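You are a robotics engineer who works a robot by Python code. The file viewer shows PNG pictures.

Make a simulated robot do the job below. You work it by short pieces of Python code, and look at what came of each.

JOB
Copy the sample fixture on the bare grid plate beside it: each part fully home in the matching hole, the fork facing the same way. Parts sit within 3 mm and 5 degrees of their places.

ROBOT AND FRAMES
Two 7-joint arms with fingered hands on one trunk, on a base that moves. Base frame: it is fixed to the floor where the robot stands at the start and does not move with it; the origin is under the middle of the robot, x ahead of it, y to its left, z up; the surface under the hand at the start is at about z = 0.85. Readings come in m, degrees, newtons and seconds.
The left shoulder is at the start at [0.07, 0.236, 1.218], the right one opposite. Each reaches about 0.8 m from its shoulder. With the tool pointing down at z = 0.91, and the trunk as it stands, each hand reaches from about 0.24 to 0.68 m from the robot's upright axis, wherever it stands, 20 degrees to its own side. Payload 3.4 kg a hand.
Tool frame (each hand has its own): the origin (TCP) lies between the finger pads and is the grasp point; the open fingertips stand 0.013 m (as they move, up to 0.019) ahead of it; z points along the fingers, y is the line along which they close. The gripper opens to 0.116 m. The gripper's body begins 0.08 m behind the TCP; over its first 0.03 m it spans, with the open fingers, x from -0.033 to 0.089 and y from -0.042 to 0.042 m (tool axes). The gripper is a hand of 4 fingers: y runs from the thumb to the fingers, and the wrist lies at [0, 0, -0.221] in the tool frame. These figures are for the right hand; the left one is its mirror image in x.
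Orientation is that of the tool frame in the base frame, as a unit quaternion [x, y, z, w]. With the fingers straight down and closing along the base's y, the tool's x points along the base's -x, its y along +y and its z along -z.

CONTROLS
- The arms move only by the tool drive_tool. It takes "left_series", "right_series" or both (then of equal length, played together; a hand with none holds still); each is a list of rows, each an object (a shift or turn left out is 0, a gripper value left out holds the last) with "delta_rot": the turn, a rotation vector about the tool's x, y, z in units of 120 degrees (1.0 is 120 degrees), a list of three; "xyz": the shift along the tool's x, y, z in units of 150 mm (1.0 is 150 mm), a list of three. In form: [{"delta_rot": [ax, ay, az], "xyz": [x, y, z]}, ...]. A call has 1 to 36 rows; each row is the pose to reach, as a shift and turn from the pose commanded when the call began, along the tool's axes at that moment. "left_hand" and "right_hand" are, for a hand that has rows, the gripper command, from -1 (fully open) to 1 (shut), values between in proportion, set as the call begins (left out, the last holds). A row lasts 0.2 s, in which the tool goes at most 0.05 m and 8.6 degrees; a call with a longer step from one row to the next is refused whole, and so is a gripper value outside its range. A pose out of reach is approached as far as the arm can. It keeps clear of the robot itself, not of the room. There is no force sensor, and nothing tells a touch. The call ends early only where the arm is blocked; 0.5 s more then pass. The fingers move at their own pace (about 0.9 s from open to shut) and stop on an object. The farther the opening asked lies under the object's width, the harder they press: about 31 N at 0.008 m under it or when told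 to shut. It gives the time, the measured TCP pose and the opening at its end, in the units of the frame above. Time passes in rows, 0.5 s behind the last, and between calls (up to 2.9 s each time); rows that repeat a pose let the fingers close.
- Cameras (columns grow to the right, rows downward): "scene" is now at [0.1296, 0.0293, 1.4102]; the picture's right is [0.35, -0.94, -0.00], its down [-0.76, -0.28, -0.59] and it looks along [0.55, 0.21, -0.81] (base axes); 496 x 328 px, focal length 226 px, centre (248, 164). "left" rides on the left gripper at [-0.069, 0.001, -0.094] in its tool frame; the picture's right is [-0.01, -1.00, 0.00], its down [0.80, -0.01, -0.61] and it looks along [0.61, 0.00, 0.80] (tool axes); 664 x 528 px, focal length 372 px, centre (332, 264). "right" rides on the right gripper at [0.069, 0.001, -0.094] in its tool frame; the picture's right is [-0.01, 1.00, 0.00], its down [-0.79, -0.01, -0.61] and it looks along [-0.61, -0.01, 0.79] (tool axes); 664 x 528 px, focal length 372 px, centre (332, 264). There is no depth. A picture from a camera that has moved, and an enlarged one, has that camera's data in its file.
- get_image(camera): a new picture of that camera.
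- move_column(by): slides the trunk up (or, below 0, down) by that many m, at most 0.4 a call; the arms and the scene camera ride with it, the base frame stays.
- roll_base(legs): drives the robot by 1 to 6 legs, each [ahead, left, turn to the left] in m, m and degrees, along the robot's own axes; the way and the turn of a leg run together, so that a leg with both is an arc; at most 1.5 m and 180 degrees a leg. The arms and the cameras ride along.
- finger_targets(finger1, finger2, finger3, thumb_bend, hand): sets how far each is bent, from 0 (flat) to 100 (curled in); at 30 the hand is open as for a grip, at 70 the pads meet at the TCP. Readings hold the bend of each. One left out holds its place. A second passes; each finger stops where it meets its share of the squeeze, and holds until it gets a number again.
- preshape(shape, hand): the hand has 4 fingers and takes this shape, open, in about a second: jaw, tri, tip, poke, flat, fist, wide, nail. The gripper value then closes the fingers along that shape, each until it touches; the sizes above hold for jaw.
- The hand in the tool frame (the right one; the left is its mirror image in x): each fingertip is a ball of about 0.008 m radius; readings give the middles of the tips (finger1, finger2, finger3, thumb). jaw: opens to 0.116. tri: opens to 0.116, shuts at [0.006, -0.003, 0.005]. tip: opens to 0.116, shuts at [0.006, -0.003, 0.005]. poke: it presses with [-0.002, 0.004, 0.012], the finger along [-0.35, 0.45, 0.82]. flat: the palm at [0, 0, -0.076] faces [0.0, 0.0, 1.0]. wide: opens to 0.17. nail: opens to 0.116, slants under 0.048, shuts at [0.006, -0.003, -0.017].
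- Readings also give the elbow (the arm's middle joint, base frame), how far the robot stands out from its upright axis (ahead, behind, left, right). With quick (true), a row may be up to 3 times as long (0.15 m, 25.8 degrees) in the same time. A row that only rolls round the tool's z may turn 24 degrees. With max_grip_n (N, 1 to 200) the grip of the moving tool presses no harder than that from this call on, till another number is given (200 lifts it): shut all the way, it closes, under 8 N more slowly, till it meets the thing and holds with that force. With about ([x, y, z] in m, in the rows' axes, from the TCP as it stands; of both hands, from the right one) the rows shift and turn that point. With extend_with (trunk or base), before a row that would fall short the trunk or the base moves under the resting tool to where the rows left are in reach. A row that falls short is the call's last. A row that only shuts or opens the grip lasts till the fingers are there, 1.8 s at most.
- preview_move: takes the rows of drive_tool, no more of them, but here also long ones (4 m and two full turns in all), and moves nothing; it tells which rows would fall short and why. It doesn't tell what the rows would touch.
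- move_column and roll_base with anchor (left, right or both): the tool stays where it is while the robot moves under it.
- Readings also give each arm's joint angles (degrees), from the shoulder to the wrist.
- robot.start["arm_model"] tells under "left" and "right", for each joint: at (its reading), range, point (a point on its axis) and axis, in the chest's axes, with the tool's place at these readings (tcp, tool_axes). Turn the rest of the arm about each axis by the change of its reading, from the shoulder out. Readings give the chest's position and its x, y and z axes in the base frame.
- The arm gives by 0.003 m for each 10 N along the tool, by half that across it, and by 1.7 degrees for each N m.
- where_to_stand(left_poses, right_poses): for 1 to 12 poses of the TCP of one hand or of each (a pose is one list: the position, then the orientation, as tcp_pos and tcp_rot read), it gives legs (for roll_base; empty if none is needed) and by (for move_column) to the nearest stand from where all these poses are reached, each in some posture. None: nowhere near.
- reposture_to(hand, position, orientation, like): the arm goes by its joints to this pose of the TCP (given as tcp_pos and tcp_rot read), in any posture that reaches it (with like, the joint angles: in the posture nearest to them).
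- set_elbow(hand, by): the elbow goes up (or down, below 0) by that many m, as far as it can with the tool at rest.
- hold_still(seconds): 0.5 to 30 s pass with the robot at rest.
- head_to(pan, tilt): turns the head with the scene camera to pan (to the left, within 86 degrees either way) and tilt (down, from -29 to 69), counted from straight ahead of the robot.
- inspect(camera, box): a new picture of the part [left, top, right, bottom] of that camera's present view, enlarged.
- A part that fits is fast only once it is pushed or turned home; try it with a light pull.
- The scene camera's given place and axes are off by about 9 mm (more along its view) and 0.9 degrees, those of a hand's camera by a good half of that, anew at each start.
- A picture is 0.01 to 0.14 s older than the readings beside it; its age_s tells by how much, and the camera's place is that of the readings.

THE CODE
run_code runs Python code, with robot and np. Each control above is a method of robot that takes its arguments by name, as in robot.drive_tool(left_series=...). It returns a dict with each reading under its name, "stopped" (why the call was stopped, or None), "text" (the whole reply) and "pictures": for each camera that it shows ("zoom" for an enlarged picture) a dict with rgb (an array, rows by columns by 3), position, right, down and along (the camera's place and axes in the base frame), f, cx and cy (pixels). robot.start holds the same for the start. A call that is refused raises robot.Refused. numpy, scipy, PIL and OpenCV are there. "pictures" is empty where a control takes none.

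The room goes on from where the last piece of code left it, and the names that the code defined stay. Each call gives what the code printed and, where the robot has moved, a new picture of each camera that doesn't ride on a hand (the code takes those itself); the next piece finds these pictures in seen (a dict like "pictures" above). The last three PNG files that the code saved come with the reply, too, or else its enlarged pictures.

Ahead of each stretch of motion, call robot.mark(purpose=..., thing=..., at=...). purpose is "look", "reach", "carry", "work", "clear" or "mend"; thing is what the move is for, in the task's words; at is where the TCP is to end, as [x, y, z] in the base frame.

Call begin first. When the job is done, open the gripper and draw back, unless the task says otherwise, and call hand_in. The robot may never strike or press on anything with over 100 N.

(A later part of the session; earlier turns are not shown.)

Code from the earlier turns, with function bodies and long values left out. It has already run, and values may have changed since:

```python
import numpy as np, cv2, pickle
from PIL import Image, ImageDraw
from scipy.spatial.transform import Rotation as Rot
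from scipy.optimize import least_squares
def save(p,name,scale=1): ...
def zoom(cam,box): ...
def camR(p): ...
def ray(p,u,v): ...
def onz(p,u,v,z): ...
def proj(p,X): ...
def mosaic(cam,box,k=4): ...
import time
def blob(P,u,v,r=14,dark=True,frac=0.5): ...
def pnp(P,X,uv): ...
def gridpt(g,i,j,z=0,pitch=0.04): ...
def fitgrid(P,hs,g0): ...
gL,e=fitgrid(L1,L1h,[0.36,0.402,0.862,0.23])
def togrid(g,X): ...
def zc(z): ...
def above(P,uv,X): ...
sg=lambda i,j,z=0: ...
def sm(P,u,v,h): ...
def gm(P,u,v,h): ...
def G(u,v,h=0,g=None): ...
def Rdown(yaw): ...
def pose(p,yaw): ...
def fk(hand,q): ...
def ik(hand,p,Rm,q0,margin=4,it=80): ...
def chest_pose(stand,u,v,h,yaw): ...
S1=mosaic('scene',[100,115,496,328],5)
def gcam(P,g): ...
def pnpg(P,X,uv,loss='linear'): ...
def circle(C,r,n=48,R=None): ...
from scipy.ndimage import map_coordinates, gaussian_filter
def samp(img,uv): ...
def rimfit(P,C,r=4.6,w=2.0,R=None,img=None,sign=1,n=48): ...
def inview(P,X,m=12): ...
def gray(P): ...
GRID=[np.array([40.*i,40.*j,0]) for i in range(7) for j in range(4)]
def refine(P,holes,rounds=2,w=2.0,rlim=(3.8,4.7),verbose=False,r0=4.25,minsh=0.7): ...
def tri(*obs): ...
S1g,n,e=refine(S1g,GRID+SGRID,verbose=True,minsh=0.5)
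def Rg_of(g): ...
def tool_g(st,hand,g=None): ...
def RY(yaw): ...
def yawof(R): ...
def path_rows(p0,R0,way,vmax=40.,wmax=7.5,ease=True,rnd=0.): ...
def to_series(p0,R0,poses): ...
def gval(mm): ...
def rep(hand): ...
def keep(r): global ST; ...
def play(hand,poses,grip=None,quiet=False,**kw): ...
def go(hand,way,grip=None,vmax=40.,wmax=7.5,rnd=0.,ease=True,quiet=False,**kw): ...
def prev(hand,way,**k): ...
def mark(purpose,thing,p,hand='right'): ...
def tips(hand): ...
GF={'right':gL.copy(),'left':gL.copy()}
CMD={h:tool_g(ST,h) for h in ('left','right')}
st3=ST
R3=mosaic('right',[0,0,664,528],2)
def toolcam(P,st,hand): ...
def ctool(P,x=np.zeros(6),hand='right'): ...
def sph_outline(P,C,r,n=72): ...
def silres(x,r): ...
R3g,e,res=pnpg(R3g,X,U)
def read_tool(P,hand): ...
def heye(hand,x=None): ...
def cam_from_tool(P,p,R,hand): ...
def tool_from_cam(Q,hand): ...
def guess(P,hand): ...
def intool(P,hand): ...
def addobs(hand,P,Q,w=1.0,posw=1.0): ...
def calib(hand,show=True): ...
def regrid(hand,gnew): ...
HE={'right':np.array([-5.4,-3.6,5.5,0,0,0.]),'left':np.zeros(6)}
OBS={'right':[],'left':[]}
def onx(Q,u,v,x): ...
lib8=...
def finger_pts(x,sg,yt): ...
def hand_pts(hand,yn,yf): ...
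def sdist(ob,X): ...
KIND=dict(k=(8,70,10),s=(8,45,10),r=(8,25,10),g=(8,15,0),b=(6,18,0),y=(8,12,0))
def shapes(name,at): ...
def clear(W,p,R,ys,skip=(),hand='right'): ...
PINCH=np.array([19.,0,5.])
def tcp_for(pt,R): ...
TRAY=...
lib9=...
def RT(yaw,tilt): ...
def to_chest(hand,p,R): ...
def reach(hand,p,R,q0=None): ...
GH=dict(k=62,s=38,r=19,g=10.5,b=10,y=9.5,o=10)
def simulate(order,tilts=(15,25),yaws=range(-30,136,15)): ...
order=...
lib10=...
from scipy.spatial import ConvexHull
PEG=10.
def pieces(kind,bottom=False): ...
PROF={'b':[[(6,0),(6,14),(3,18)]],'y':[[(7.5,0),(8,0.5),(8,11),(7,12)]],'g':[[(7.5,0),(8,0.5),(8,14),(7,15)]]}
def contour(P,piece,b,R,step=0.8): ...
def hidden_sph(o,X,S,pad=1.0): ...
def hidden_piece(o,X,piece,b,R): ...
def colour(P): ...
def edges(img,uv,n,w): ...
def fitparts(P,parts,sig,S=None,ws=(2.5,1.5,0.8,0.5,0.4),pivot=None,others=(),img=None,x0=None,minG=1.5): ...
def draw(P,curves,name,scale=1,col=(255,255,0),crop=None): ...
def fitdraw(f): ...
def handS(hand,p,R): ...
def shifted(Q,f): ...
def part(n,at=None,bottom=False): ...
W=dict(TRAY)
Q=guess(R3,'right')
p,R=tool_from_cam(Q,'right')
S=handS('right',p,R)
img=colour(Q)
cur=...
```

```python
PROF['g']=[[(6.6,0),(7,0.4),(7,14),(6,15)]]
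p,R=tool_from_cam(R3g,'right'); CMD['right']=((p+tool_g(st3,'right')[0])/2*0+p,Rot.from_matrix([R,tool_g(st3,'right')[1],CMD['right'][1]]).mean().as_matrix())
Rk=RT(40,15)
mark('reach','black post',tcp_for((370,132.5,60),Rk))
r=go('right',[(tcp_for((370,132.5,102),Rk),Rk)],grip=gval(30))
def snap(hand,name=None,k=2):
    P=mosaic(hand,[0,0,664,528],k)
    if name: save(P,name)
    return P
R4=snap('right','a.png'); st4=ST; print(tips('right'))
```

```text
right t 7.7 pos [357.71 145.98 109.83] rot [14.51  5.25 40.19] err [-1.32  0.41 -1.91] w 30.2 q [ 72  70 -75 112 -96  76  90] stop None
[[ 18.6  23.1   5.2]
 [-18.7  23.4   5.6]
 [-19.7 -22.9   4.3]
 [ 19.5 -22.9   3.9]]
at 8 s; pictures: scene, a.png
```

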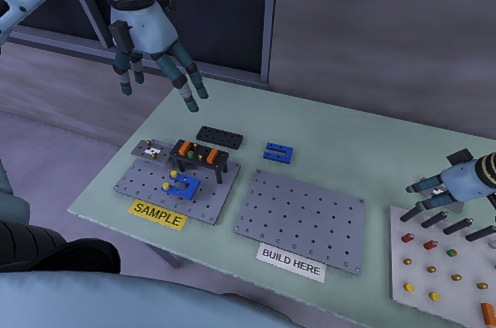

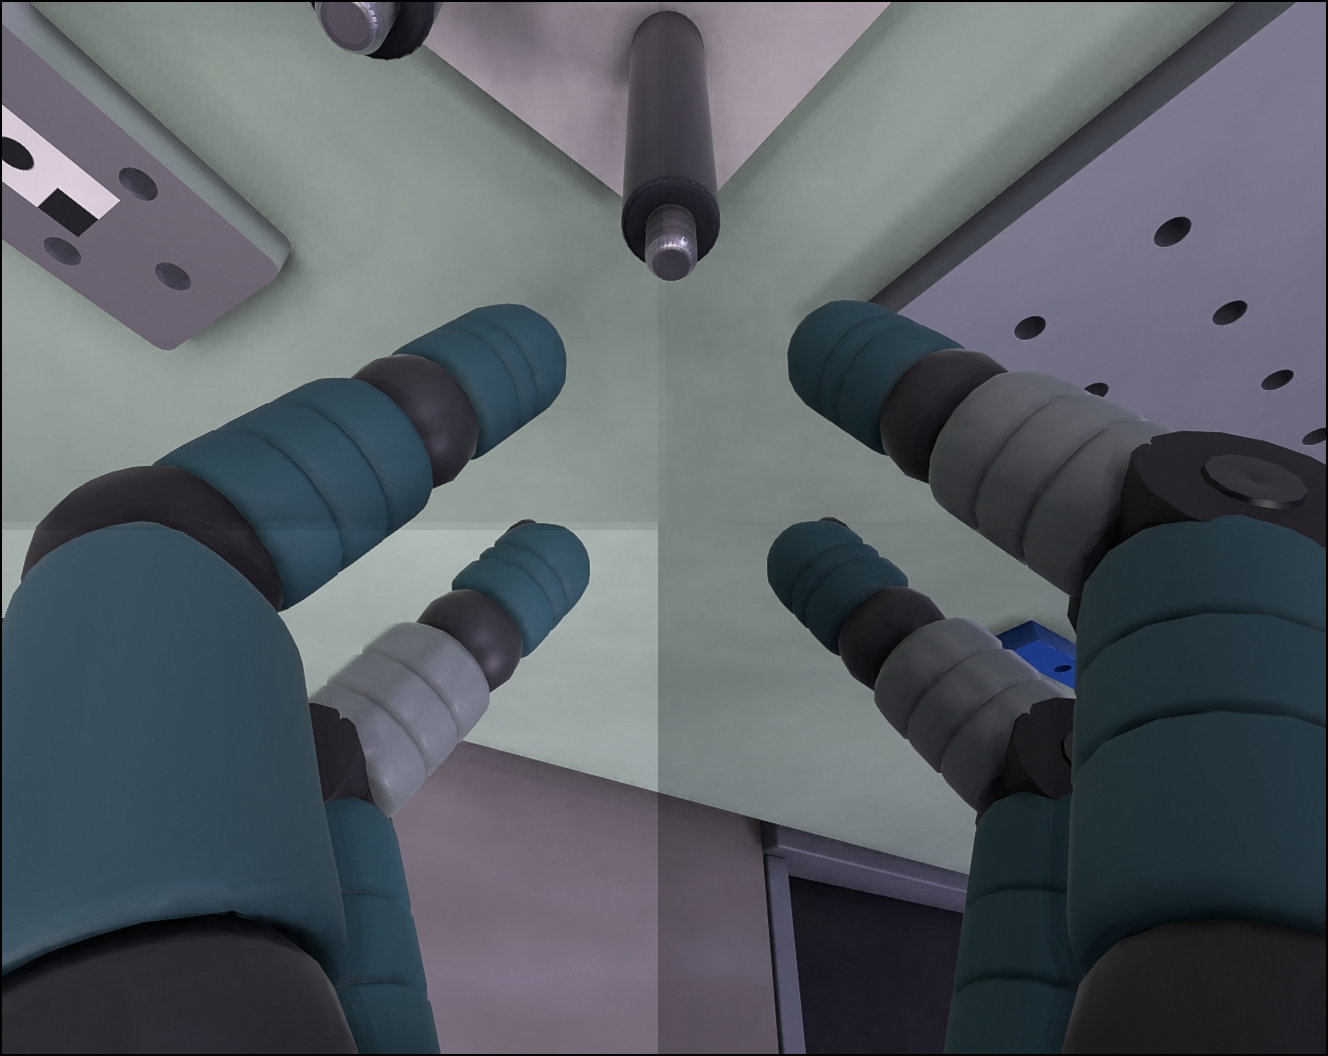

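```python
lib11=r'''
def mosaic(cam,box,k=4):
    "sharp picture of box (full-view px) at k times, stitched from enlargements with matched brightness"
    W_,H_=(496,328) if cam=='scene' else (664,528)
    base=robot.get_image(camera=cam)['pictures'][cam]
    f0,cx0,cy0=base['f'],base['cx'],base['cy']; l,t,r,b=box
    ow,oh=int((r-l)*k),int((b-t)*k); out=np.zeros((oh,ow,3),np.float32); wt=np.zeros((oh,ow),np.float32)
    P=dict(base); P['f']=f0*k; P['cx']=(cx0-l)*k; P['cy']=(cy0-t)*k
    def warp(z,img,border=cv2.BORDER_REPLICATE):
        s=P['f']/z['f']; M=np.array([[s,0,P['cx']-s*z['cx']+0.5*s-0.5],[0,s,P['cy']-s*z['cy']+0.5*s-0.5]])
        return cv2.warpAffine(img,M,(ow,oh),flags=cv2.INTER_LINEAR,borderMode=border)
    B=warp(base,base['rgb']).astype(np.float32); tw,th=int(W_/k),int(H_/k)
    def st(a,b_,n,N):
        if b_-a<=n: return [min(a,N-n)]
        return [int(round(v)) for v in np.linspace(a,b_-n,int(np.ceil((b_-a-n)/n))+1)]
    for y in st(int(t),int(b),th,H_):
        for x in st(int(l),int(r),tw,W_):
            z=zoom(cam,[x,y,x+tw,y+th]); w=warp(z,z['rgb']).astype(np.float32)
            hh,ww=z['rgb'].shape[:2]; m=np.minimum.outer(np.minimum(np.arange(hh)+1,hh-np.arange(hh)),np.minimum(np.arange(ww)+1,ww-np.arange(ww))).astype(np.float32)
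            m=warp(z,np.minimum(m,20),cv2.BORDER_CONSTANT); k_=m>1
            w*=B[k_].mean(0)/w[k_].mean(0); out+=w*m[...,None]; wt+=m
    out=(out+B*1e-3)/(wt[...,None]+1e-3); P['rgb']=np.clip(out,0,255).astype(np.uint8)
    return P
def ring(c,r=4.25): return ([[(r,0)]],np.array(c,float),np.eye(3))
def rays_blocked(o,X,skip=()):
    "is the sight of points X blocked by a part of W?"
    X=np.array(X,float); ts=np.linspace(0.02,0.9,120); Y=X[:,None]+(o-X)[:,None]*ts[None,:,None]; Y2=Y.reshape(-1,3); bl=np.zeros(len(X),bool)
    for n,at in W.items():
        if n in skip: continue
        for ob in shapes(n,at):
            ins=(sdist(ob,Y2)<0.0)&(Y2[:,2]>ob[-2]); bl|=ins.reshape(len(X),-1).any(1)
    return bl
def openholes():
    hs=[(h,4.25) for h in GRID]+[(np.array(v,float),4.25) for n,v in TRAY.items() if n[0]!='o']
    if 'gray' in W and W['gray'][2]>0: hs+=[(np.array([40.+a,80+b,57]),4.25) for a in(-20,20) for b in(-18,18)]+[(np.array([40.+a,80,57]),4.4) for a in(-40,40)]
    if 'black' in W and W['black'][2]>0: hs+=[(np.array([180.+a*i,100+b*j,82]),r) for a,b,r in((15,15,4.25),(40,12,4.25),(60,20,4.4)) for i in(-1,1) for j in(-1,1)]
    if 'fork' in W and W['fork'][2]>0: hs+=[(np.array([u,v,37.]),r) for u,r in((128,4.25),(160,4.45)) for v in(0,40)]
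    return [(h,r) for h,r in hs if not any(np.linalg.norm(np.array(at)-h)<(13 if n[0]=='o' else 3) for n,at in W.items())]
def locate(P,hand,names=(),held=None,sig=(2,2,2,0.2,0.2,0.2),Q0=None,ws=(3,2,1.2,0.7,0.5),maxd=330,extra=(),verbose=True):
    "the camera's pose in the grid from open holes and standing round parts"
    Q=guess(P,hand) if Q0 is None else Q0; p,R=tool_from_cam(Q,hand); S=handS(hand,p,R); o=np.array(Q['position']); parts=[]
    oth=[] if held is None else [(held[0],p+R@held[1],R@held[2])]
    for h,r in openholes():
        c=circle(h,r+1,8)
        if np.linalg.norm(h-o)<maxd and all(inview(Q,q,6) for q in c) and not hidden_sph(o,c,S,2).any() and not rays_blocked(o,c+[0,0,0.3]).any(): parts.append(ring(h,r))
    nh=len(parts); parts+=[part(n) for n in names]+list(extra)
    if not parts: print('nothing to locate by'); return Q,None
    f=fitparts(Q,parts,sig,S,ws=ws,pivot=p,others=oth); N=shifted(Q,f)
    if verbose: print('locate: holes',nh,'x',f['x'].round(2),'sd',f['sd'].round(2),'med',round(f['med'],2),'share',round(f['share'],2))
    f['pts']=(f['pts']-f['t'])@f['R']
    return N,f
'''
open('lib.py','a').write(lib11); exec(lib11)
PROF['b']=[[(6,0),(6,13.5),(3,18)]]
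Q4,f=locate(R4,'right',['k1','k2'],sig=(3,3,3,.5,.5,.5)); draw(Q4,fitdraw(f),'a.png',1,crop=(0,0,1328,600))
Q3,f=locate(R3,'right',['k1','r1','b1','b2','b3','g'],sig=(3,3,3,.5,.5,.5))
OBS['right']=OBS['right'][:2]; addobs('right',R3,Q3); addobs('right',R4,Q4)
x,g=calib('right'); HE['right']=x; regrid('right',g)
p,R=tool_from_cam(Q4,'right'); print('pinch',p+R@PINCH,yawof(R),'cmd',CMD['right'][0]+CMD['right'][1]@PINCH,yawof(CMD['right'][1]))
```

```text
locate: holes 2 x [0.93 1.27 0.13 0.29 0.26 0.15] sd [0.03 0.08 0.11 0.06 0.03 0.03] med 0.07 share 0.89
locate: holes 3 x [-0.14  0.43  0.02 -0.03  0.03  0.09] sd [0.05 0.2  0.06 0.1  0.02 0.01] med 0.15 share 0.66
HE [-7.23 -2.64  4.38 -0.07  0.07 -0.03] grid [356.14 394.05 864.16  12.6    7.79] sd [0.25 0.31 0.42 0.08 0.08 0.16 1.11 0.8  0.66 0.18 0.14]
[[-0.   -0.   -0.    0.04  0.03  0.  ]
 [ 0.08 -0.02  0.01 -0.3   0.03 -0.1 ]
 [-0.72 -0.2   0.22 -0.12 -0.01  0.02]
 [ 0.67  0.21 -0.22  0.24  0.17  0.07]]
pinch [368.5102 133.0723 100.7947] [14.2378  5.3736 39.9585] cmd [369.4934 131.6239 102.112 ] [14.3862  5.2277 39.7086]
at 8 s; pictures: a.png
```

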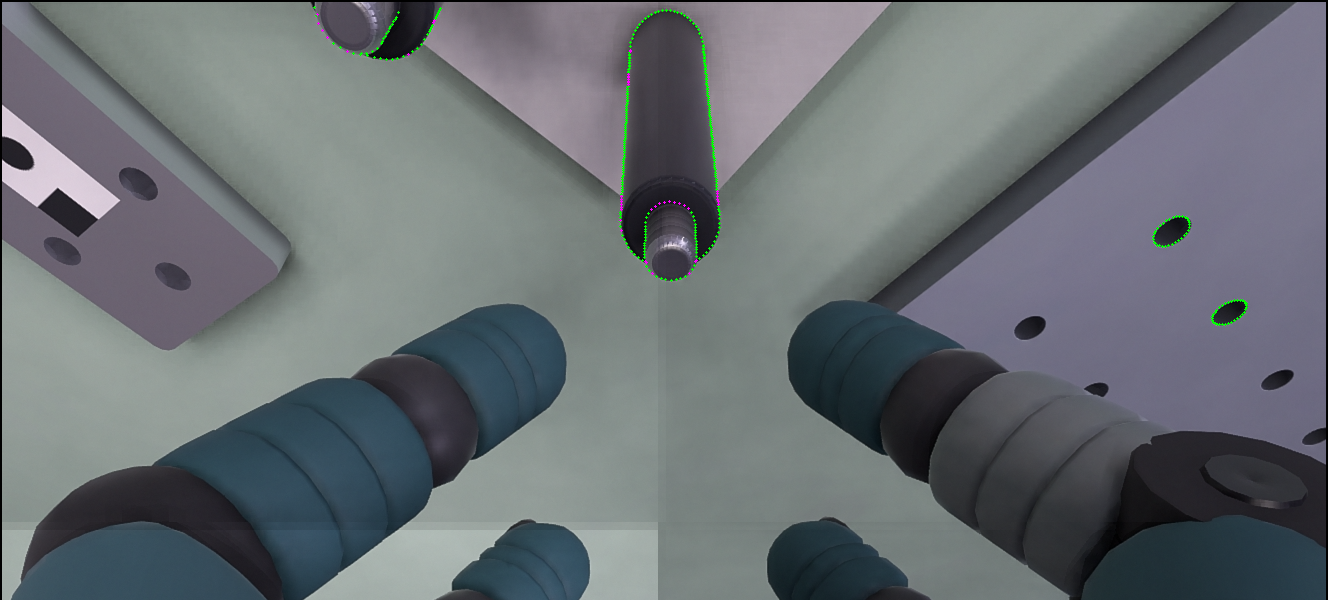

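```python
def sync(hand,Q,rot=0.5):
    p,R=tool_from_cam(Q,hand); p0,R0=CMD[hand]
    Rn=Rot.from_rotvec(Rot.from_matrix(R@R0.T).as_rotvec()*rot).as_matrix()@R0
    CMD[hand]=(p+R@PINCH-Rn@PINCH if hand=='right' else p,Rn)
def pin(Q): p,R=tool_from_cam(Q,'right'); return p+R@PINCH
sync('right',Q4)
r=go('right',[(tcp_for((370,132.5,60),Rk),Rk)],vmax=25)
R5=snap('right'); Q5,f=locate(R5,'right',['k1','k2']); print(pin(Q5),yawof(tool_from_cam(Q5,'right')[1]),pin(guess(R5,'right')))
draw(Q5,fitdraw(f),'a.png',1)
```

```text
right t 8.7 pos [357.29 143.15  68.84] rot [14.52  5.36 39.88] err [-1.74 -2.41 -0.9 ] w 30.3 q [  69   69  -79  111 -100   70   90] stop None
locate: holes 1 x [-0.56 -0.43  0.58  0.26  0.03  0.09] sd [0.02 0.04 0.06 0.06 0.04 0.05] med 0.08 share 0.91
[368.7073 132.1403  60.128 ] [14.2279  5.4776 39.9077] [368.1582 131.7783  60.6492]
at 9 s; pictures: scene, a.png
```

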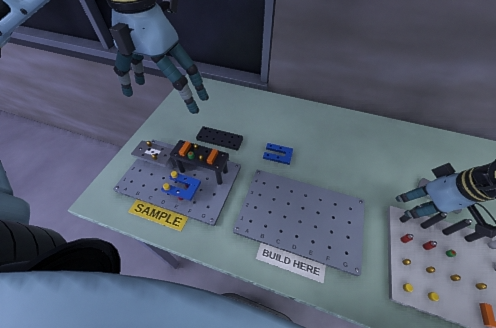

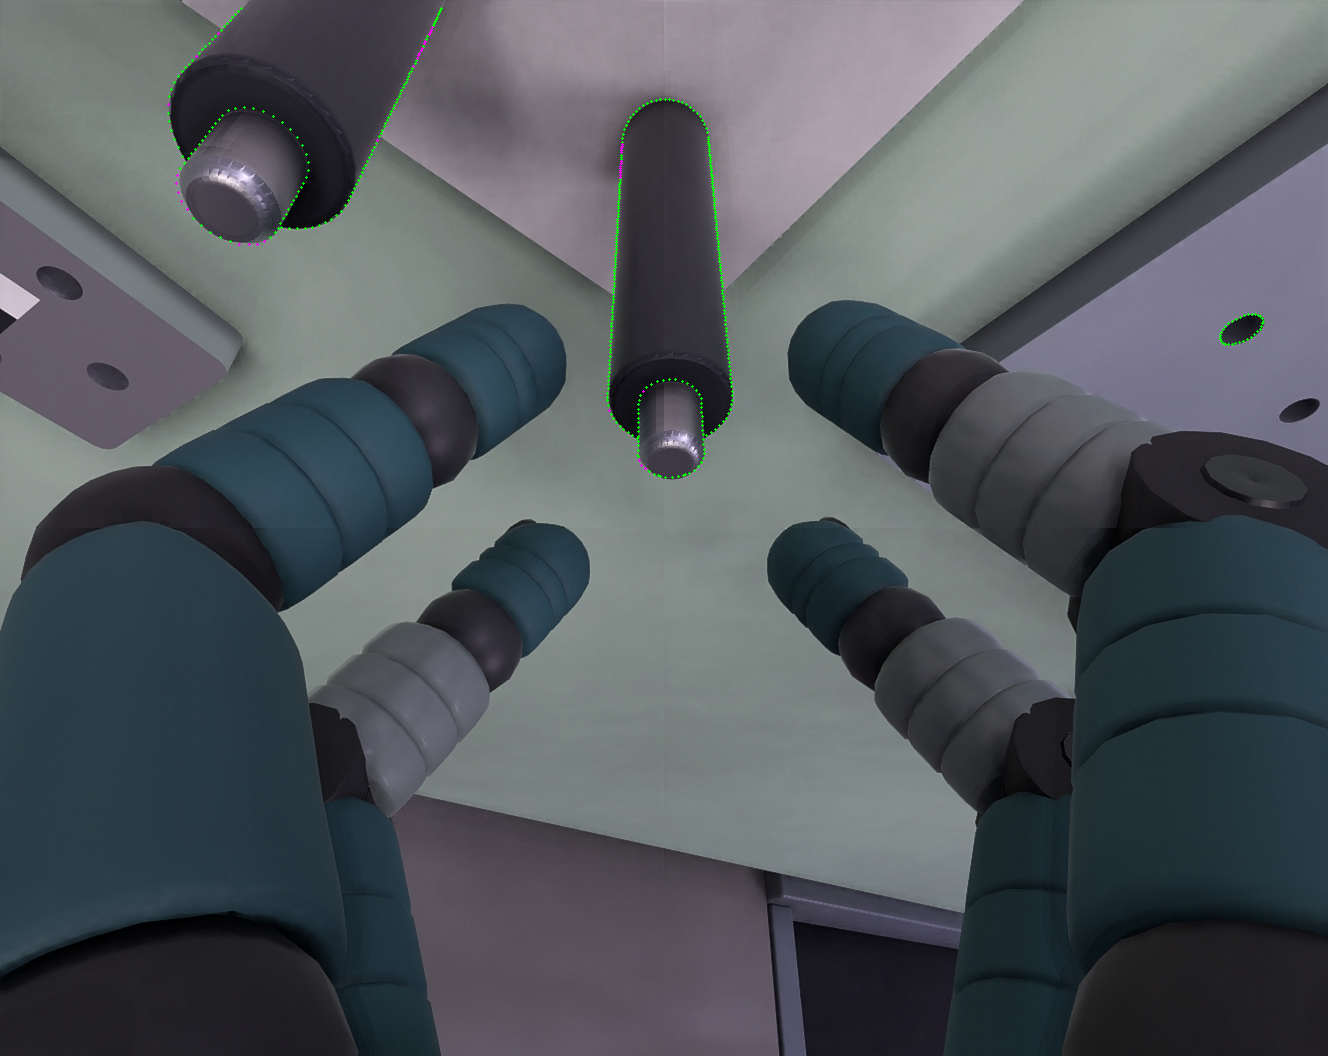

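```python
addobs('right',R5,Q5)
sync('right',Q5)
p=tcp_for((370,132.5,60),Rk)
r=play('right',[(p,Rk)]*3,grip=1.0); print(tips('right'),ST['right_bend'])
R6=snap('right'); Q6,f=locate(R6,'right',['k2']); print(pin(Q6),yawof(tool_from_cam(Q6,'right')[1]),pin(guess(R6,'right')))
p,R=tool_from_cam(Q6,'right')
f2=fitparts(Q6,[part('k1')],[1,1,1,2,2,0],handS('right',p,R)); print(f2['x'],f2['sd'],f2['share'])
draw(Q6,fitdraw(f)+fitdraw(f2),'a.png',1)
```

```text
right t 9.8 pos [359.4  145.25  69.74] rot [14.52  5.36 39.88] err [ 0.36 -0.32 -0.  ] w 9.7 q [  69   69  -79  111 -100   70   90] stop None
[[ 19.2  14.4   4.9]
 [-18.2   9.3   4.9]
 [-19.2  -8.9   4.5]
 [ 19.1 -15.4   5.2]] [65.0, 70.0, 70.0, 65.0]
locate: holes 1 x [-1.6   0.68 -1.27 -0.15  0.06  0.03] sd [0.02 0.12 0.17 0.16 0.06 0.07] med 0.05 share 0.88
[370.4709 132.2835  60.8682] [14.5818  5.3253 39.9413] [368.868  132.9513  59.6228]
[-0.3086  0.3675 -0.2585 -0.6207  0.5242  0.    ] [0.0797 0.085  0.2262 0.1102 0.0966 0.    ] 0.9325396825396826
at 10 s; pictures: scene, a.png
```

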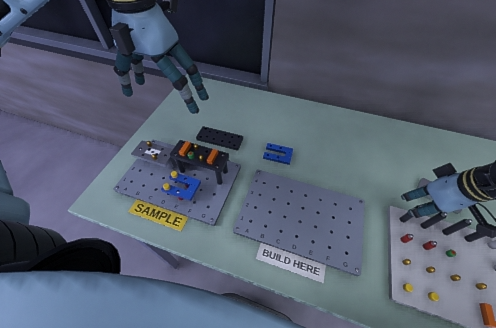

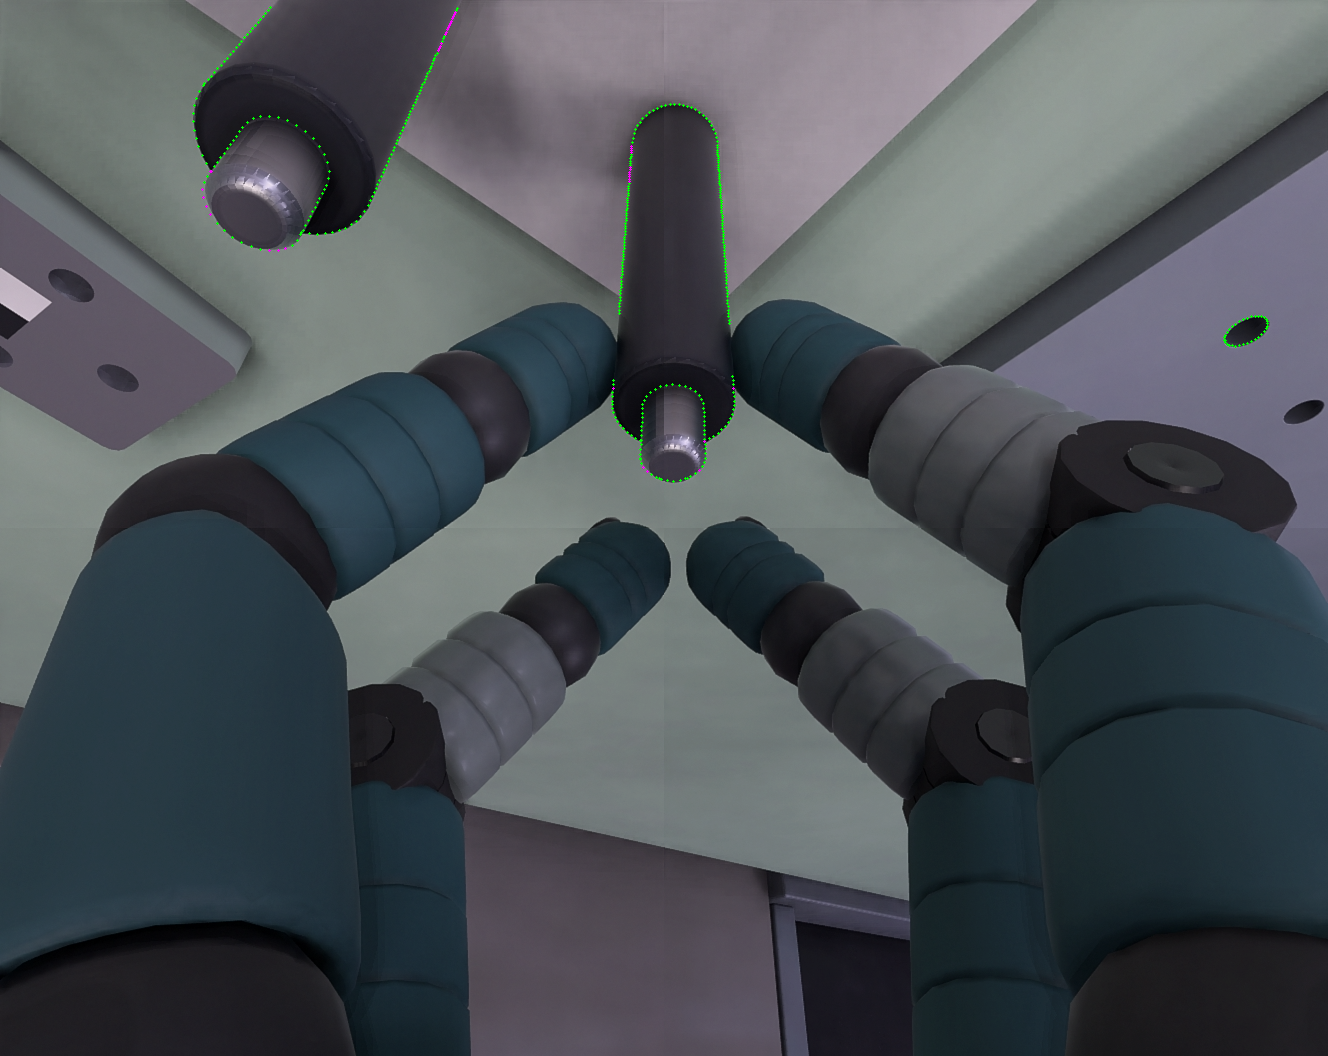

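```python
p,R=tool_from_cam(Q6,'right')
b=f2['R']@np.array(W['k1'])+f2['t']; HELD=(pieces('k',True),R.T@(b-p),R.T@f2['R']); print(HELD[1])
mark('carry','black post',tcp_for((240,80,60),Rk))
p0=CMD['right'][0]
r=play('right',[(p0+[0,0,z],Rk) for z in (5,13,26)]); print(tips('right'))
del W['k1']
def fitheld(P,held,sig=(1,1,1.5,4,4,0),ws=(3,2,1.2,0.7,0.5,0.4),hand='right'):
    "pose of the held round part in the tool frame"
    Q=intool(P,hand); S=handS(hand,np.zeros(3),np.eye(3))
    # fit in a frame whose z is the part's axis
    Rp=held[2]; Qp=dict(Q); Qp['position']=Rp.T@(Q['position']-held[1]); Qp['right'],Qp['down'],Qp['along']=(Rp.T@camR(Q)).T
    Sp=np.concatenate([(S[:,:3]-held[1])@Rp,S[:,3:]],1); piv=np.array([0,0,(Rp.T@(PINCH-held[1]))[2]])
    f=fitparts(Qp,[(held[0],np.zeros(3),np.eye(3))],sig,Sp,ws=ws,pivot=piv)
    new=(held[0],held[1]+Rp@f['t'],Rp@f['R']); f['pts']=f['pts']@Rp.T+held[1]
    print('held: x',f['x'].round(2),'sd',f['sd'].round(2),'med',round(f['med'],2),'share',round(f['share'],2))
    return new,f,Q
Z=zoom('right',[222,0,443,176+60]); print(Z['f'],Z['rgb'].shape)
Z=mosaic('right',[230,0,440,260],3)
HELD2,f,Qt=fitheld(Z,HELD); draw(Qt,fitdraw(f),'a.png',1.5)
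save(zoom('scene',[380,170,463,250]),'b.png',2)
```

```text
[34.1202  0.2268 64.2346]
right t 11.0 pos [357.93 144.65  97.24] rot [14.51  5.24 39.88] err [-1.1  -0.92  1.5 ] w 10.2 q [ 71  70 -77 112 -98  73  90] stop None
[[ 19.6  11.6   4.4]
 [-19.3   4.4   3.2]
 [-18.3  -4.8   2.8]
 [ 19.  -13.1   2.7]]
831.6 (528, 664, 3)
held: x [ 0.3  -0.29  1.36  1.28 -1.24  0.  ] sd [0.14 0.16 0.23 0.11 0.1  0.  ] med 0.02 share 0.98
at 11 s; pictures: scene, a.png, b.png
```

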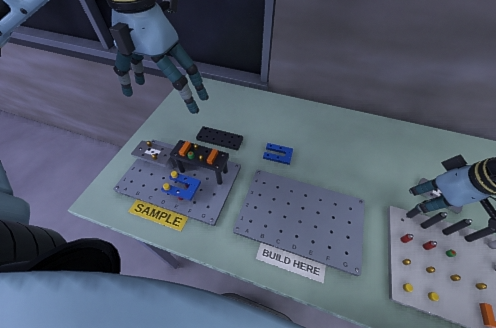

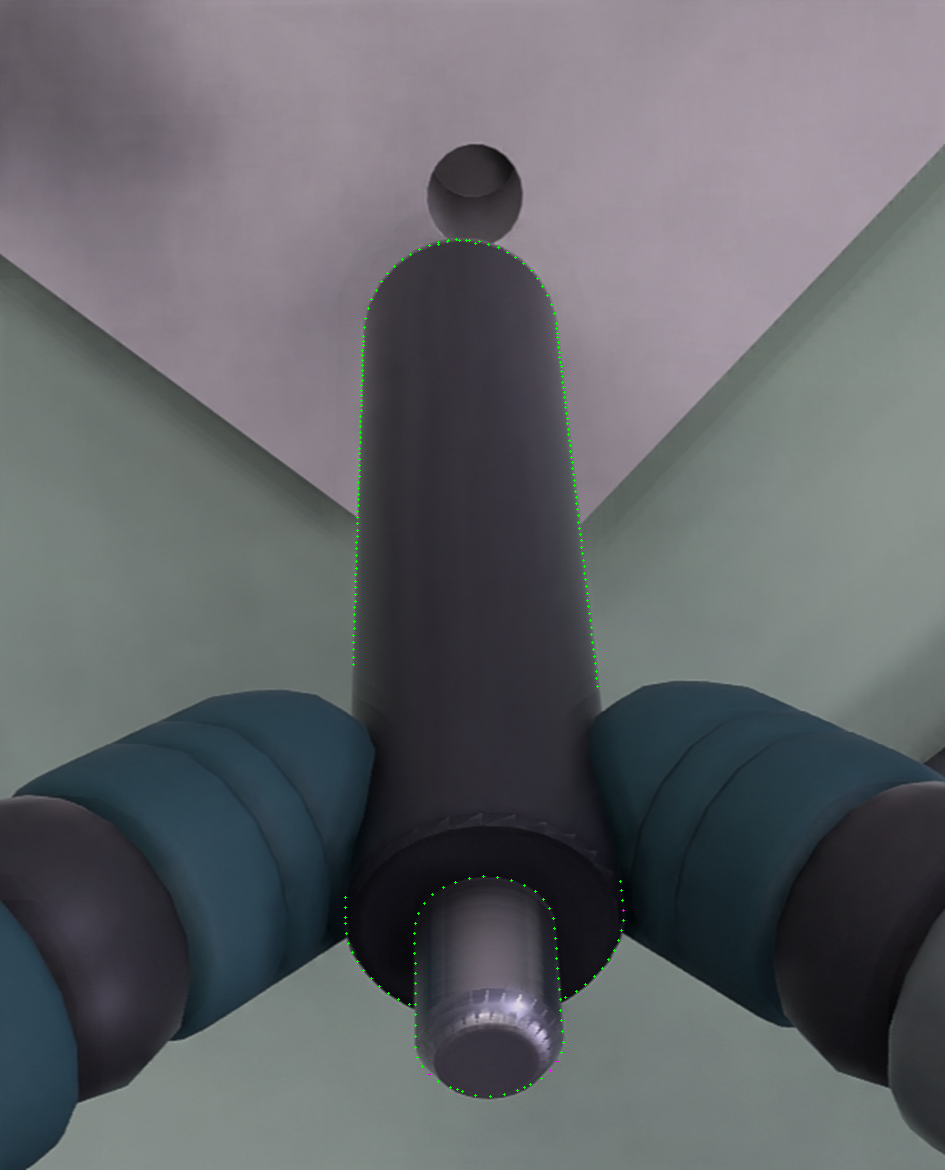

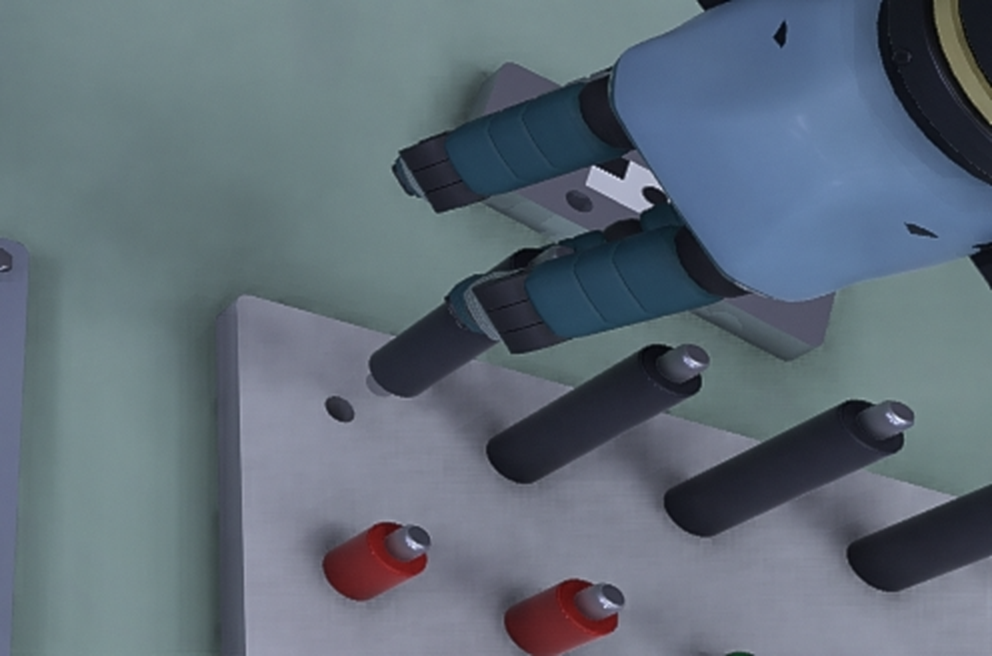

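```python
def upright(R,held):
    a=R@held[2][:,2]; ax=np.cross(a,[0,0,1]); s=np.linalg.norm(ax)
    return Rot.from_rotvec(ax/max(s,1e-12)*np.arcsin(s)).as_matrix()@R
def pose_for(at,R,held):
    R=upright(R,held); return np.array(at,float)-R@held[1],R
def held_at(Q,held,hand='right'):
    p,R=tool_from_cam(Q,hand); b=p+R@held[1]; a=(R@held[2])[:,2]
    return b,a
def showheld(Q,held,dst):
    b,a=held_at(Q,held); print('base',(b-dst).round(2),'tip',(b-PEG*a-dst).round(2),'lean deg',np.degrees(a[:2]).round(2)); return b,a
HELD=HELD2
R7=snap('right'); Q7,f=locate(R7,'right',['k2'],held=HELD); showheld(Q7,HELD,np.array(TRAY['k1'])); sync('right',Q7)
dst=np.array([240,80,0.])
r=go('right',[pose_for(dst+[0,0,30],Rk,HELD),pose_for(dst+[0,0,15],Rk,HELD)],rnd=12)
R8=snap('right'); Q8,f=locate(R8,'right',[],held=HELD)
Z=mosaic('right',[230,0,440,260],3); HELD,f2,Qt=fitheld(Z,HELD); showheld(Q8,HELD,dst)
draw(Q8,fitdraw(f),'a.png',1); draw(Qt,fitdraw(f2),'b.png',1)
save(zoom('scene',[310,190,393,245]),'c.png',2)
```

```text
locate: holes 3 x [-1.14  0.06  0.78 -0.11  0.08  0.1 ] sd [0.04 0.18 0.25 0.09 0.07 0.04] med 0.05 share 0.83
base [ 0.97  1.08 27.25] tip [ 1.1   1.18 17.25] lean deg [-0.75 -0.6 ]
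right t 12.5 pos [228.61  91.9   84.74] rot [14.24  6.1  39.62] err [-0.46 -0.27  0.17] w 10.2 q [  71   56  -81  125 -109   76  118] stop None
locate: holes 7 x [-0.18  0.12 -1.01  0.13 -0.   -0.05] sd [0.11 0.19 0.14 0.1  0.08 0.05] med 0.05 share 1.0
held: x [-1.17  1.29 -1.62 -0.67 -0.99  0.  ] sd [0.2  0.22 0.29 0.15 0.14 0.  ] med 0.07 share 0.83
base [ 0.06  1.7  12.74] tip [0.23 1.6  2.74] lean deg [-0.98  0.58]
at 12 s; pictures: scene, a.png, b.png, c.png
```

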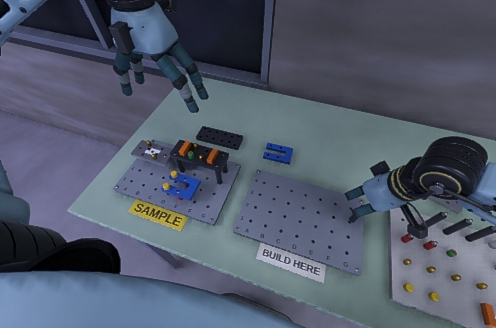

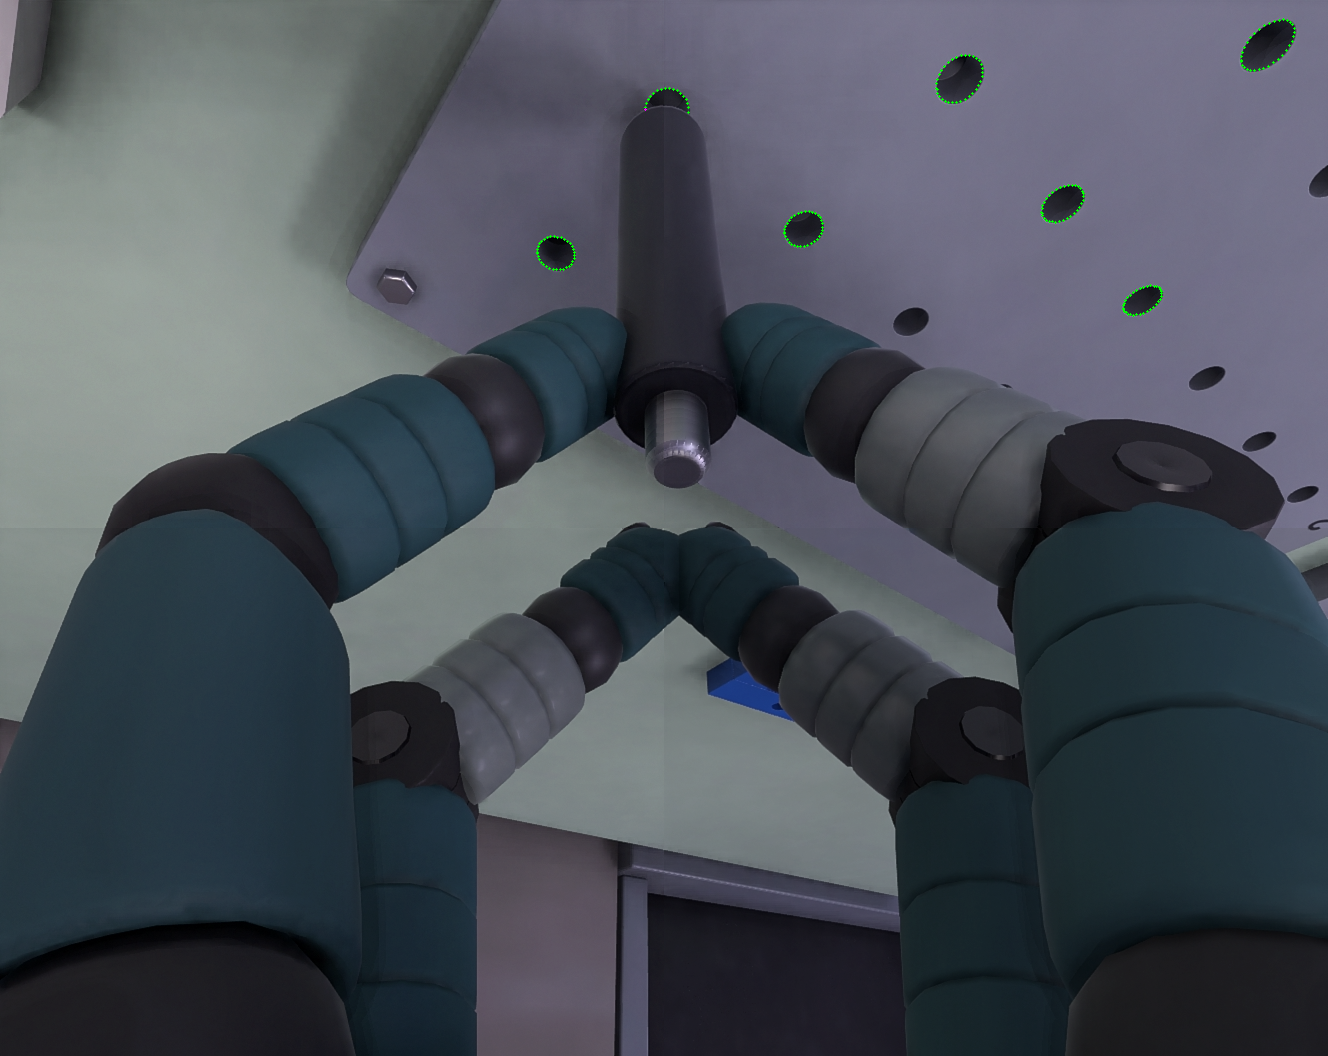

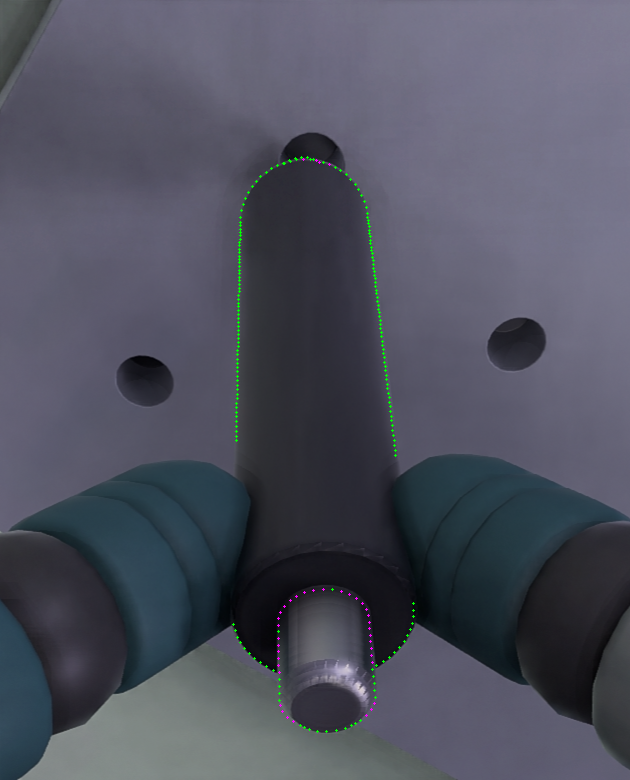

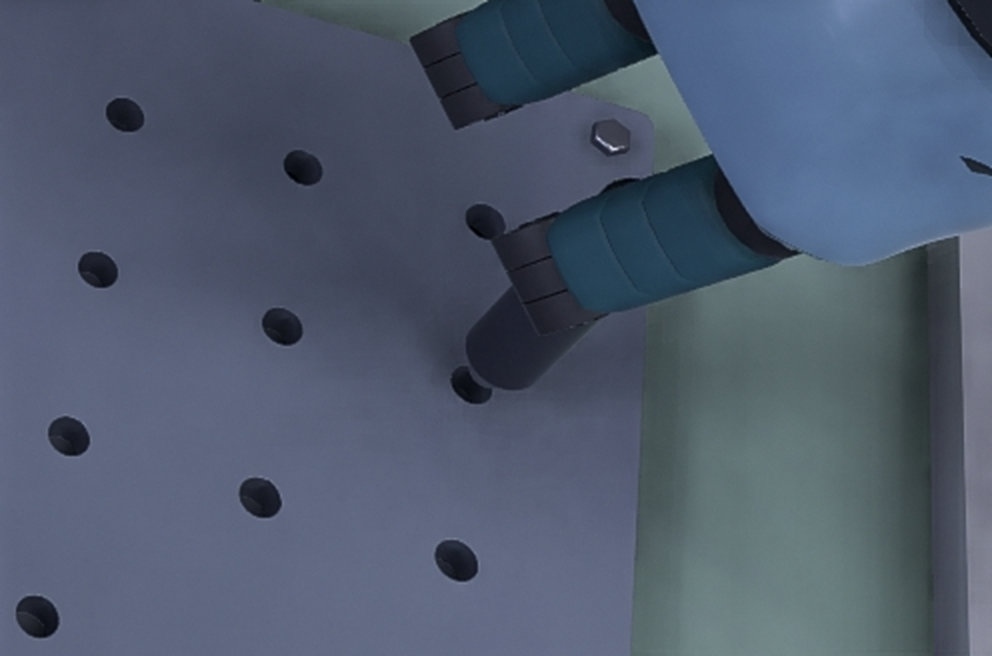

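```python
lib12=r'''
def colour(P): return np.stack([gaussian_filter(P['rgb'][...,c].astype(np.float32),0.9) for c in range(3)],-1)
def fitmulti(views,parts,sig,ws=(2.5,1.5,0.8,0.5,0.4),pivot=None,others=(),x0=None,minG=1.2,B=np.eye(3),dsig=0.12):
    "views: (P,S). parts moved together by x=(shift mm, turn deg about pivot) in the axes B; one outline bias per view"
    imgs=[colour(P) for P,S in views]; sig=np.array(sig,float); fr=sig>0; nv=len(views); nf=fr.sum()
    pivot=np.array(parts[0][1] if pivot is None else pivot,float); x=np.zeros(6) if x0 is None else np.array(x0,float); dil=np.zeros(nv)
    def T(x):
        R=Rot.from_rotvec(B@np.radians(x[3:])).as_matrix(); return R,pivot+B@x[:3]-R@pivot
    oth=[(pc,np.array(b,float),R) for pcs,b,R in others for pc in pcs]
    for w in ws:
        Rx,tx=T(x); cur=[(pc,Rx@np.array(b,float)+tx,Rx@R) for pcs,b,R in parts for pc in pcs]; D=[]
        for (P,S),img in zip(views,imgs):
            o=np.array(P['position']); h,w_=img.shape[:2]; X0=[];N=[];SG=[]
            for i,(pc,b,R) in enumerate(cur):
                L,n=contour(P,pc,b,R); X=L@R.T+b; uv=proj(P,X); ok=(uv[:,0]>6)&(uv[:,0]<w_-6)&(uv[:,1]>6)&(uv[:,1]<h-6)
                if S is not None: ok&=~hidden_sph(o,X,S)
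                for j,q in enumerate(cur+oth):
                    if j!=i and len(q[0])>1 and ok.any(): ok[ok]&=~hidden_piece(o,X[ok],*q)
                X0.append((X[ok]-tx)@Rx); N.append(n[ok])
            X0=np.concatenate(X0);N=np.concatenate(N)
            if len(X0)==0: D.append(None); continue
            X=X0@Rx.T+tx; uv=proj(P,X); ppm=P['f']/np.mean((X-o)@P['along']); off,gm=edges(img,uv,N,max(w*ppm,1.5))
            D.append((P,X0,N,uv+N*off[:,None],np.clip(gm/5,0.3,1)*(gm>minG)*min(1,ppm/3.5),ppm))
        def res(y):
            xx=x.copy(); xx[fr]=y[:nf]; R,t=T(xx)
            return [None if d is None else ((proj(d[0],d[1]@R.T+t)-d[3])*d[2]).sum(1)/d[5]+y[nf+k] for k,d in enumerate(D)],xx
        fs=max(0.12,w/4)
        def cost(y):
            rs,xx=res(y); out=[xx[fr]/sig[fr],y[nf:]/dsig]
            for r,d in zip(rs,D):
                if d is not None: r=r/fs; out.append(np.sign(r)*np.sqrt(np.log1p(r*r))*d[4]*fs/0.3)
            return np.concatenate(out)
        s=least_squares(cost,np.concatenate([x[fr],dil])); rs,x=res(s.x); dil=s.x[nf:]
    R,t=T(x); sd=np.zeros(6); sd[fr]=np.sqrt(np.diag(np.linalg.inv(s.jac.T@s.jac)))[:nf]
    V=[dict(pts=np.zeros((0,3)),good=np.zeros(0,bool),med=9,share=0) if d is None else dict(pts=d[1]@R.T+t,good=(d[4]>0)&(np.abs(r)<0.22),med=float(np.median(np.abs(r))),share=float(np.mean((d[4]>0)&(np.abs(r)<0.22)))) for r,d in zip(rs,D)]
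    return dict(x=x,sd=sd,R=R,t=t,dil=dil,V=V,**V[0])
def fitparts(P,parts,sig,S=None,ws=(2.5,1.5,0.8,0.5,0.4),pivot=None,others=(),img=None,x0=None,minG=1.2):
    return fitmulti([(P,S)],parts,sig,ws,pivot,others,x0,minG)
def fullS(hand,p,R):
    m=1 if hand=='right' else -1; t=tips(hand); Hh=list(hand_pts(hand,(t[0,1]-t[3,1])/2,(t[1,1]-t[2,1])/2))
    Hh+=[[0,y,-105,36] for y in(-12,12)]+[[0,0,z,38] for z in(-130,-160,-190,-221)]+[[70*m,0,-100,24],[45*m,0,-120,18]]
    Hh=np.array(Hh); return np.concatenate([Hh[:,:3]@R.T+p,Hh[:,3:]],1)
def sceneview(centre,S=None,held=None,k=6,verbose=True,extra=()):
    "an enlarged scene picture round centre, located by the open holes in it"
    global SC
    base=robot.get_image(camera='scene')['pictures']['scene']; Q=dict(base)
    Q['position']=SC['position']+(gcam(base,gL)['position']-SC['given'])*[0,0,1]
    for a in('right','down','along'): Q[a]=SC[a]
    u,v=proj(Q,centre); l=int(np.clip(u-41,0,496-82)); t=int(np.clip(v-54,0,328-108))
    Z=mosaic('scene',[l,t,l+82,t+108],k)
    for a in('position','right','down','along'): Z[a]=Q[a]
    o=Z['position']; parts=[]
    for h,r in openholes():
        c=circle(h,r+1,8)
        if all(inview(Z,q,6) for q in c) and (S is None or not hidden_sph(o,c,S,2).any()) and not rays_blocked(o,c+[0,0,0.3]).any(): parts.append(ring(h,r))
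    parts+=list(extra)
    if len(parts)<1: print('scene: no holes'); return Z,None
    f=fitparts(Z,parts,(2,2,1,0.1,0.1,0.15),S,ws=(3.5,2.5,1.2,0.8,0.6),pivot=np.array(centre,float),others=[] if held is None else [held]); N=shifted(Z,f); f['pts']=(f['pts']-f['t'])@f['R']
    if verbose: print('scene: holes',len(parts),'x',f['x'].round(2),'med',round(f['med'],2),'share',round(f['share'],2))
    return N,f
def hcat(ims,name):
    H=max(i.height for i in ims); o=Image.new('RGB',(sum(i.width+6 for i in ims),H)); x=0
    for i in ims: o.paste(i,(x,0)); x+=i.width+6
    o.save(name)
def withcam(Z,Q):
    Z=dict(Z)
    for a in('position','right','down','along'): Z[a]=Q[a]
    return Z
def measure(held,dst,names=(),scene=True,sig=(0.25,0.8,1.2,3,3,0),name='a.png',obs=True,ws=(3,2,1.2,0.7,0.5,0.4),sextra=()):
    "locate the right camera, and the held part by both cameras"
    P=mosaic('right',[0,0,664,264],2); Q,f=locate(P,'right',names,held=held); p,R=tool_from_cam(Q,'right')
    if obs and f is not None and f['share']>0.8 and f['sd'][3:].max()<0.12: addobs('right',P,Q)
    Z=withcam(mosaic('right',[230,0,440,264],3),Q); views=[(Z,handS('right',p,R))]; hp=(held[0],p+R@held[1],R@held[2]); fs=None
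    if scene:
        S=fullS('right',p,R); N,fs=sceneview(np.array(dst,float)+[0,0,10],S,hp,extra=sextra)
        if fs is not None and fs['share']>0.6: views.append((N,S))
    a=hp[2][:,2]; ey=R[:,1]-a*(a@R[:,1]); ey/=np.linalg.norm(ey); B=np.stack([np.cross(ey,a),ey,a],1)
    piv=hp[1]+a*((p+R@PINCH-hp[1])@a)
    g=fitmulti(views,[hp],sig,ws=ws,pivot=piv,B=B); nb=g['R']@hp[1]+g['t']; nR=g['R']@hp[2]
    new=(held[0],R.T@(nb-p),R.T@nR)
    print('held: x',g['x'].round(2),'sd',g['sd'].round(2),'dil',g['dil'].round(2),'share',[round(v['share'],2) for v in g['V']])
    showheld(Q,new,dst)
    ims=[draw(Z,fitdraw(g['V'][0]),None)]
    if fs is not None: ims.append(draw(N,fitdraw(fs)+(fitdraw(g['V'][1]) if len(views)>1 else []),None,1.2))
    hcat(ims,name)
    return Q,new
'''
open('lib.py','a').write(lib12); exec(lib12)
SC={a:np.array(S1g[a]) for a in('position','right','down','along')}; SC['given']=gcam(S1,gL)['position']
Q8,HELD=measure(HELD2,dst)
```

```text
locate: holes 7 x [-0.24  0.17 -1.07  0.11 -0.01 -0.04] sd [0.13 0.2  0.16 0.11 0.09 0.05] med 0.02 share 1.0
scene: holes 10 x [-1.74  0.72 -0.24 -0.03 -0.04  0.02] med 0.05 share 0.99
held: x [ 0.03  0.02  0.16 -0.32  0.35  0.  ] sd [0.19 0.04 0.21 0.07 0.16 0.  ] dil [-0.14 -0.08] share [0.84, 0.46]
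base [ 0.7   1.03 14.57] tip [0.78 1.04 4.57] lean deg [-0.45 -0.05]
at 12 s; pictures: a.png
```

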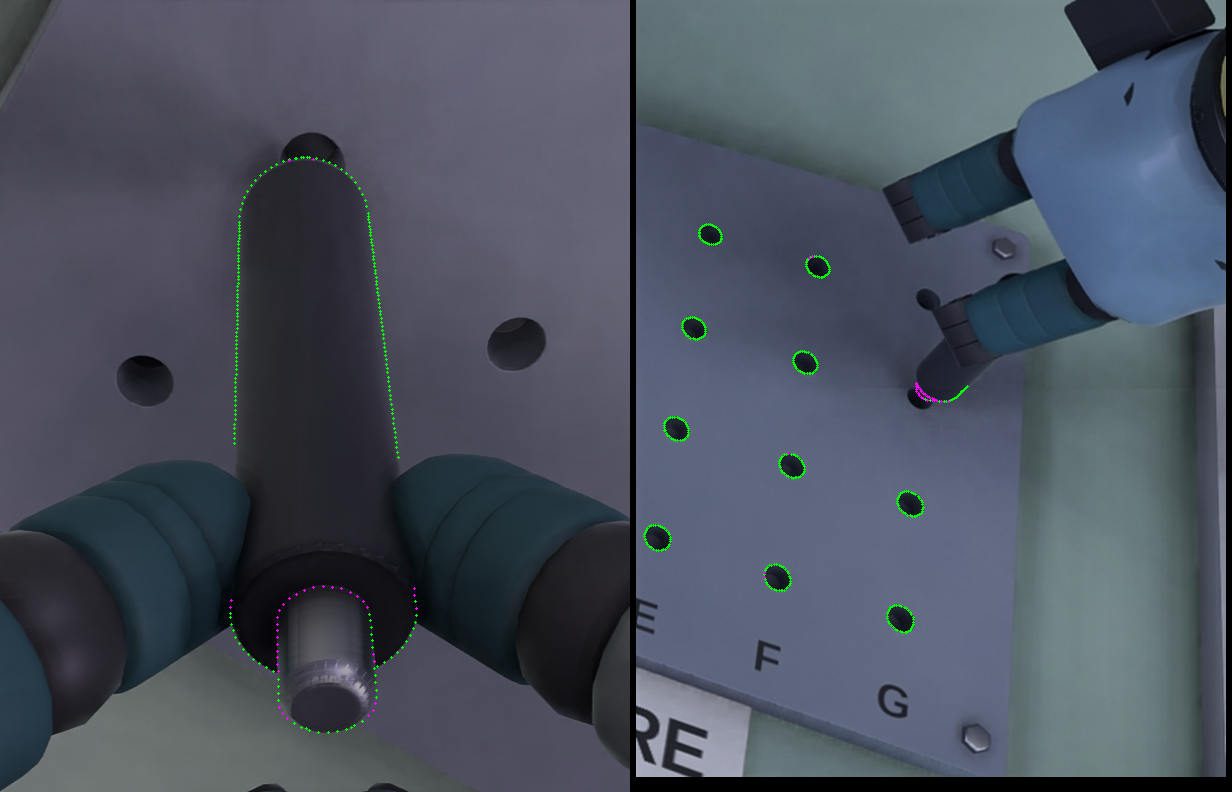

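```python
p,R=tool_from_cam(Q8,'right'); hp=(HELD[0],p+R@HELD[1],R@HELD[2])
N,fs=sceneview(dst+[0,0,10],fullS('right',p,R),hp)
u,v=proj(N,dst+[0,0,12]); crop=(u-50,v-50,u+50,v+50)
cs=[contour(N,pc,hp[1],hp[2],1.0)[0]@hp[2].T+hp[1] for pc in (HELD[0][0],HELD[0][2])]
N2=dict(N); N2['rgb']=np.clip(N['rgb'].astype(float)*2,0,255).astype(np.uint8)
hcat([draw(N2,[],None,7,crop=crop),draw(N2,cs+[circle(dst,4.25)],None,7,crop=crop)],'a.png')
g=fitmulti([(N,None)],[([HELD[0][0]],hp[1],hp[2])],(2,2,0,0,0,0),ws=(1.5,1,0.6)); print(g['x'],g['dil'],g['share'])
```

```text
scene: holes 10 x [-1.75  0.72 -0.24 -0.03 -0.04  0.03] med 0.06 share 0.98
[0.3394 0.1333 0.     0.     0.     0.    ] [-0.2634] 0.5338983050847458
at 12 s; pictures: a.png
```

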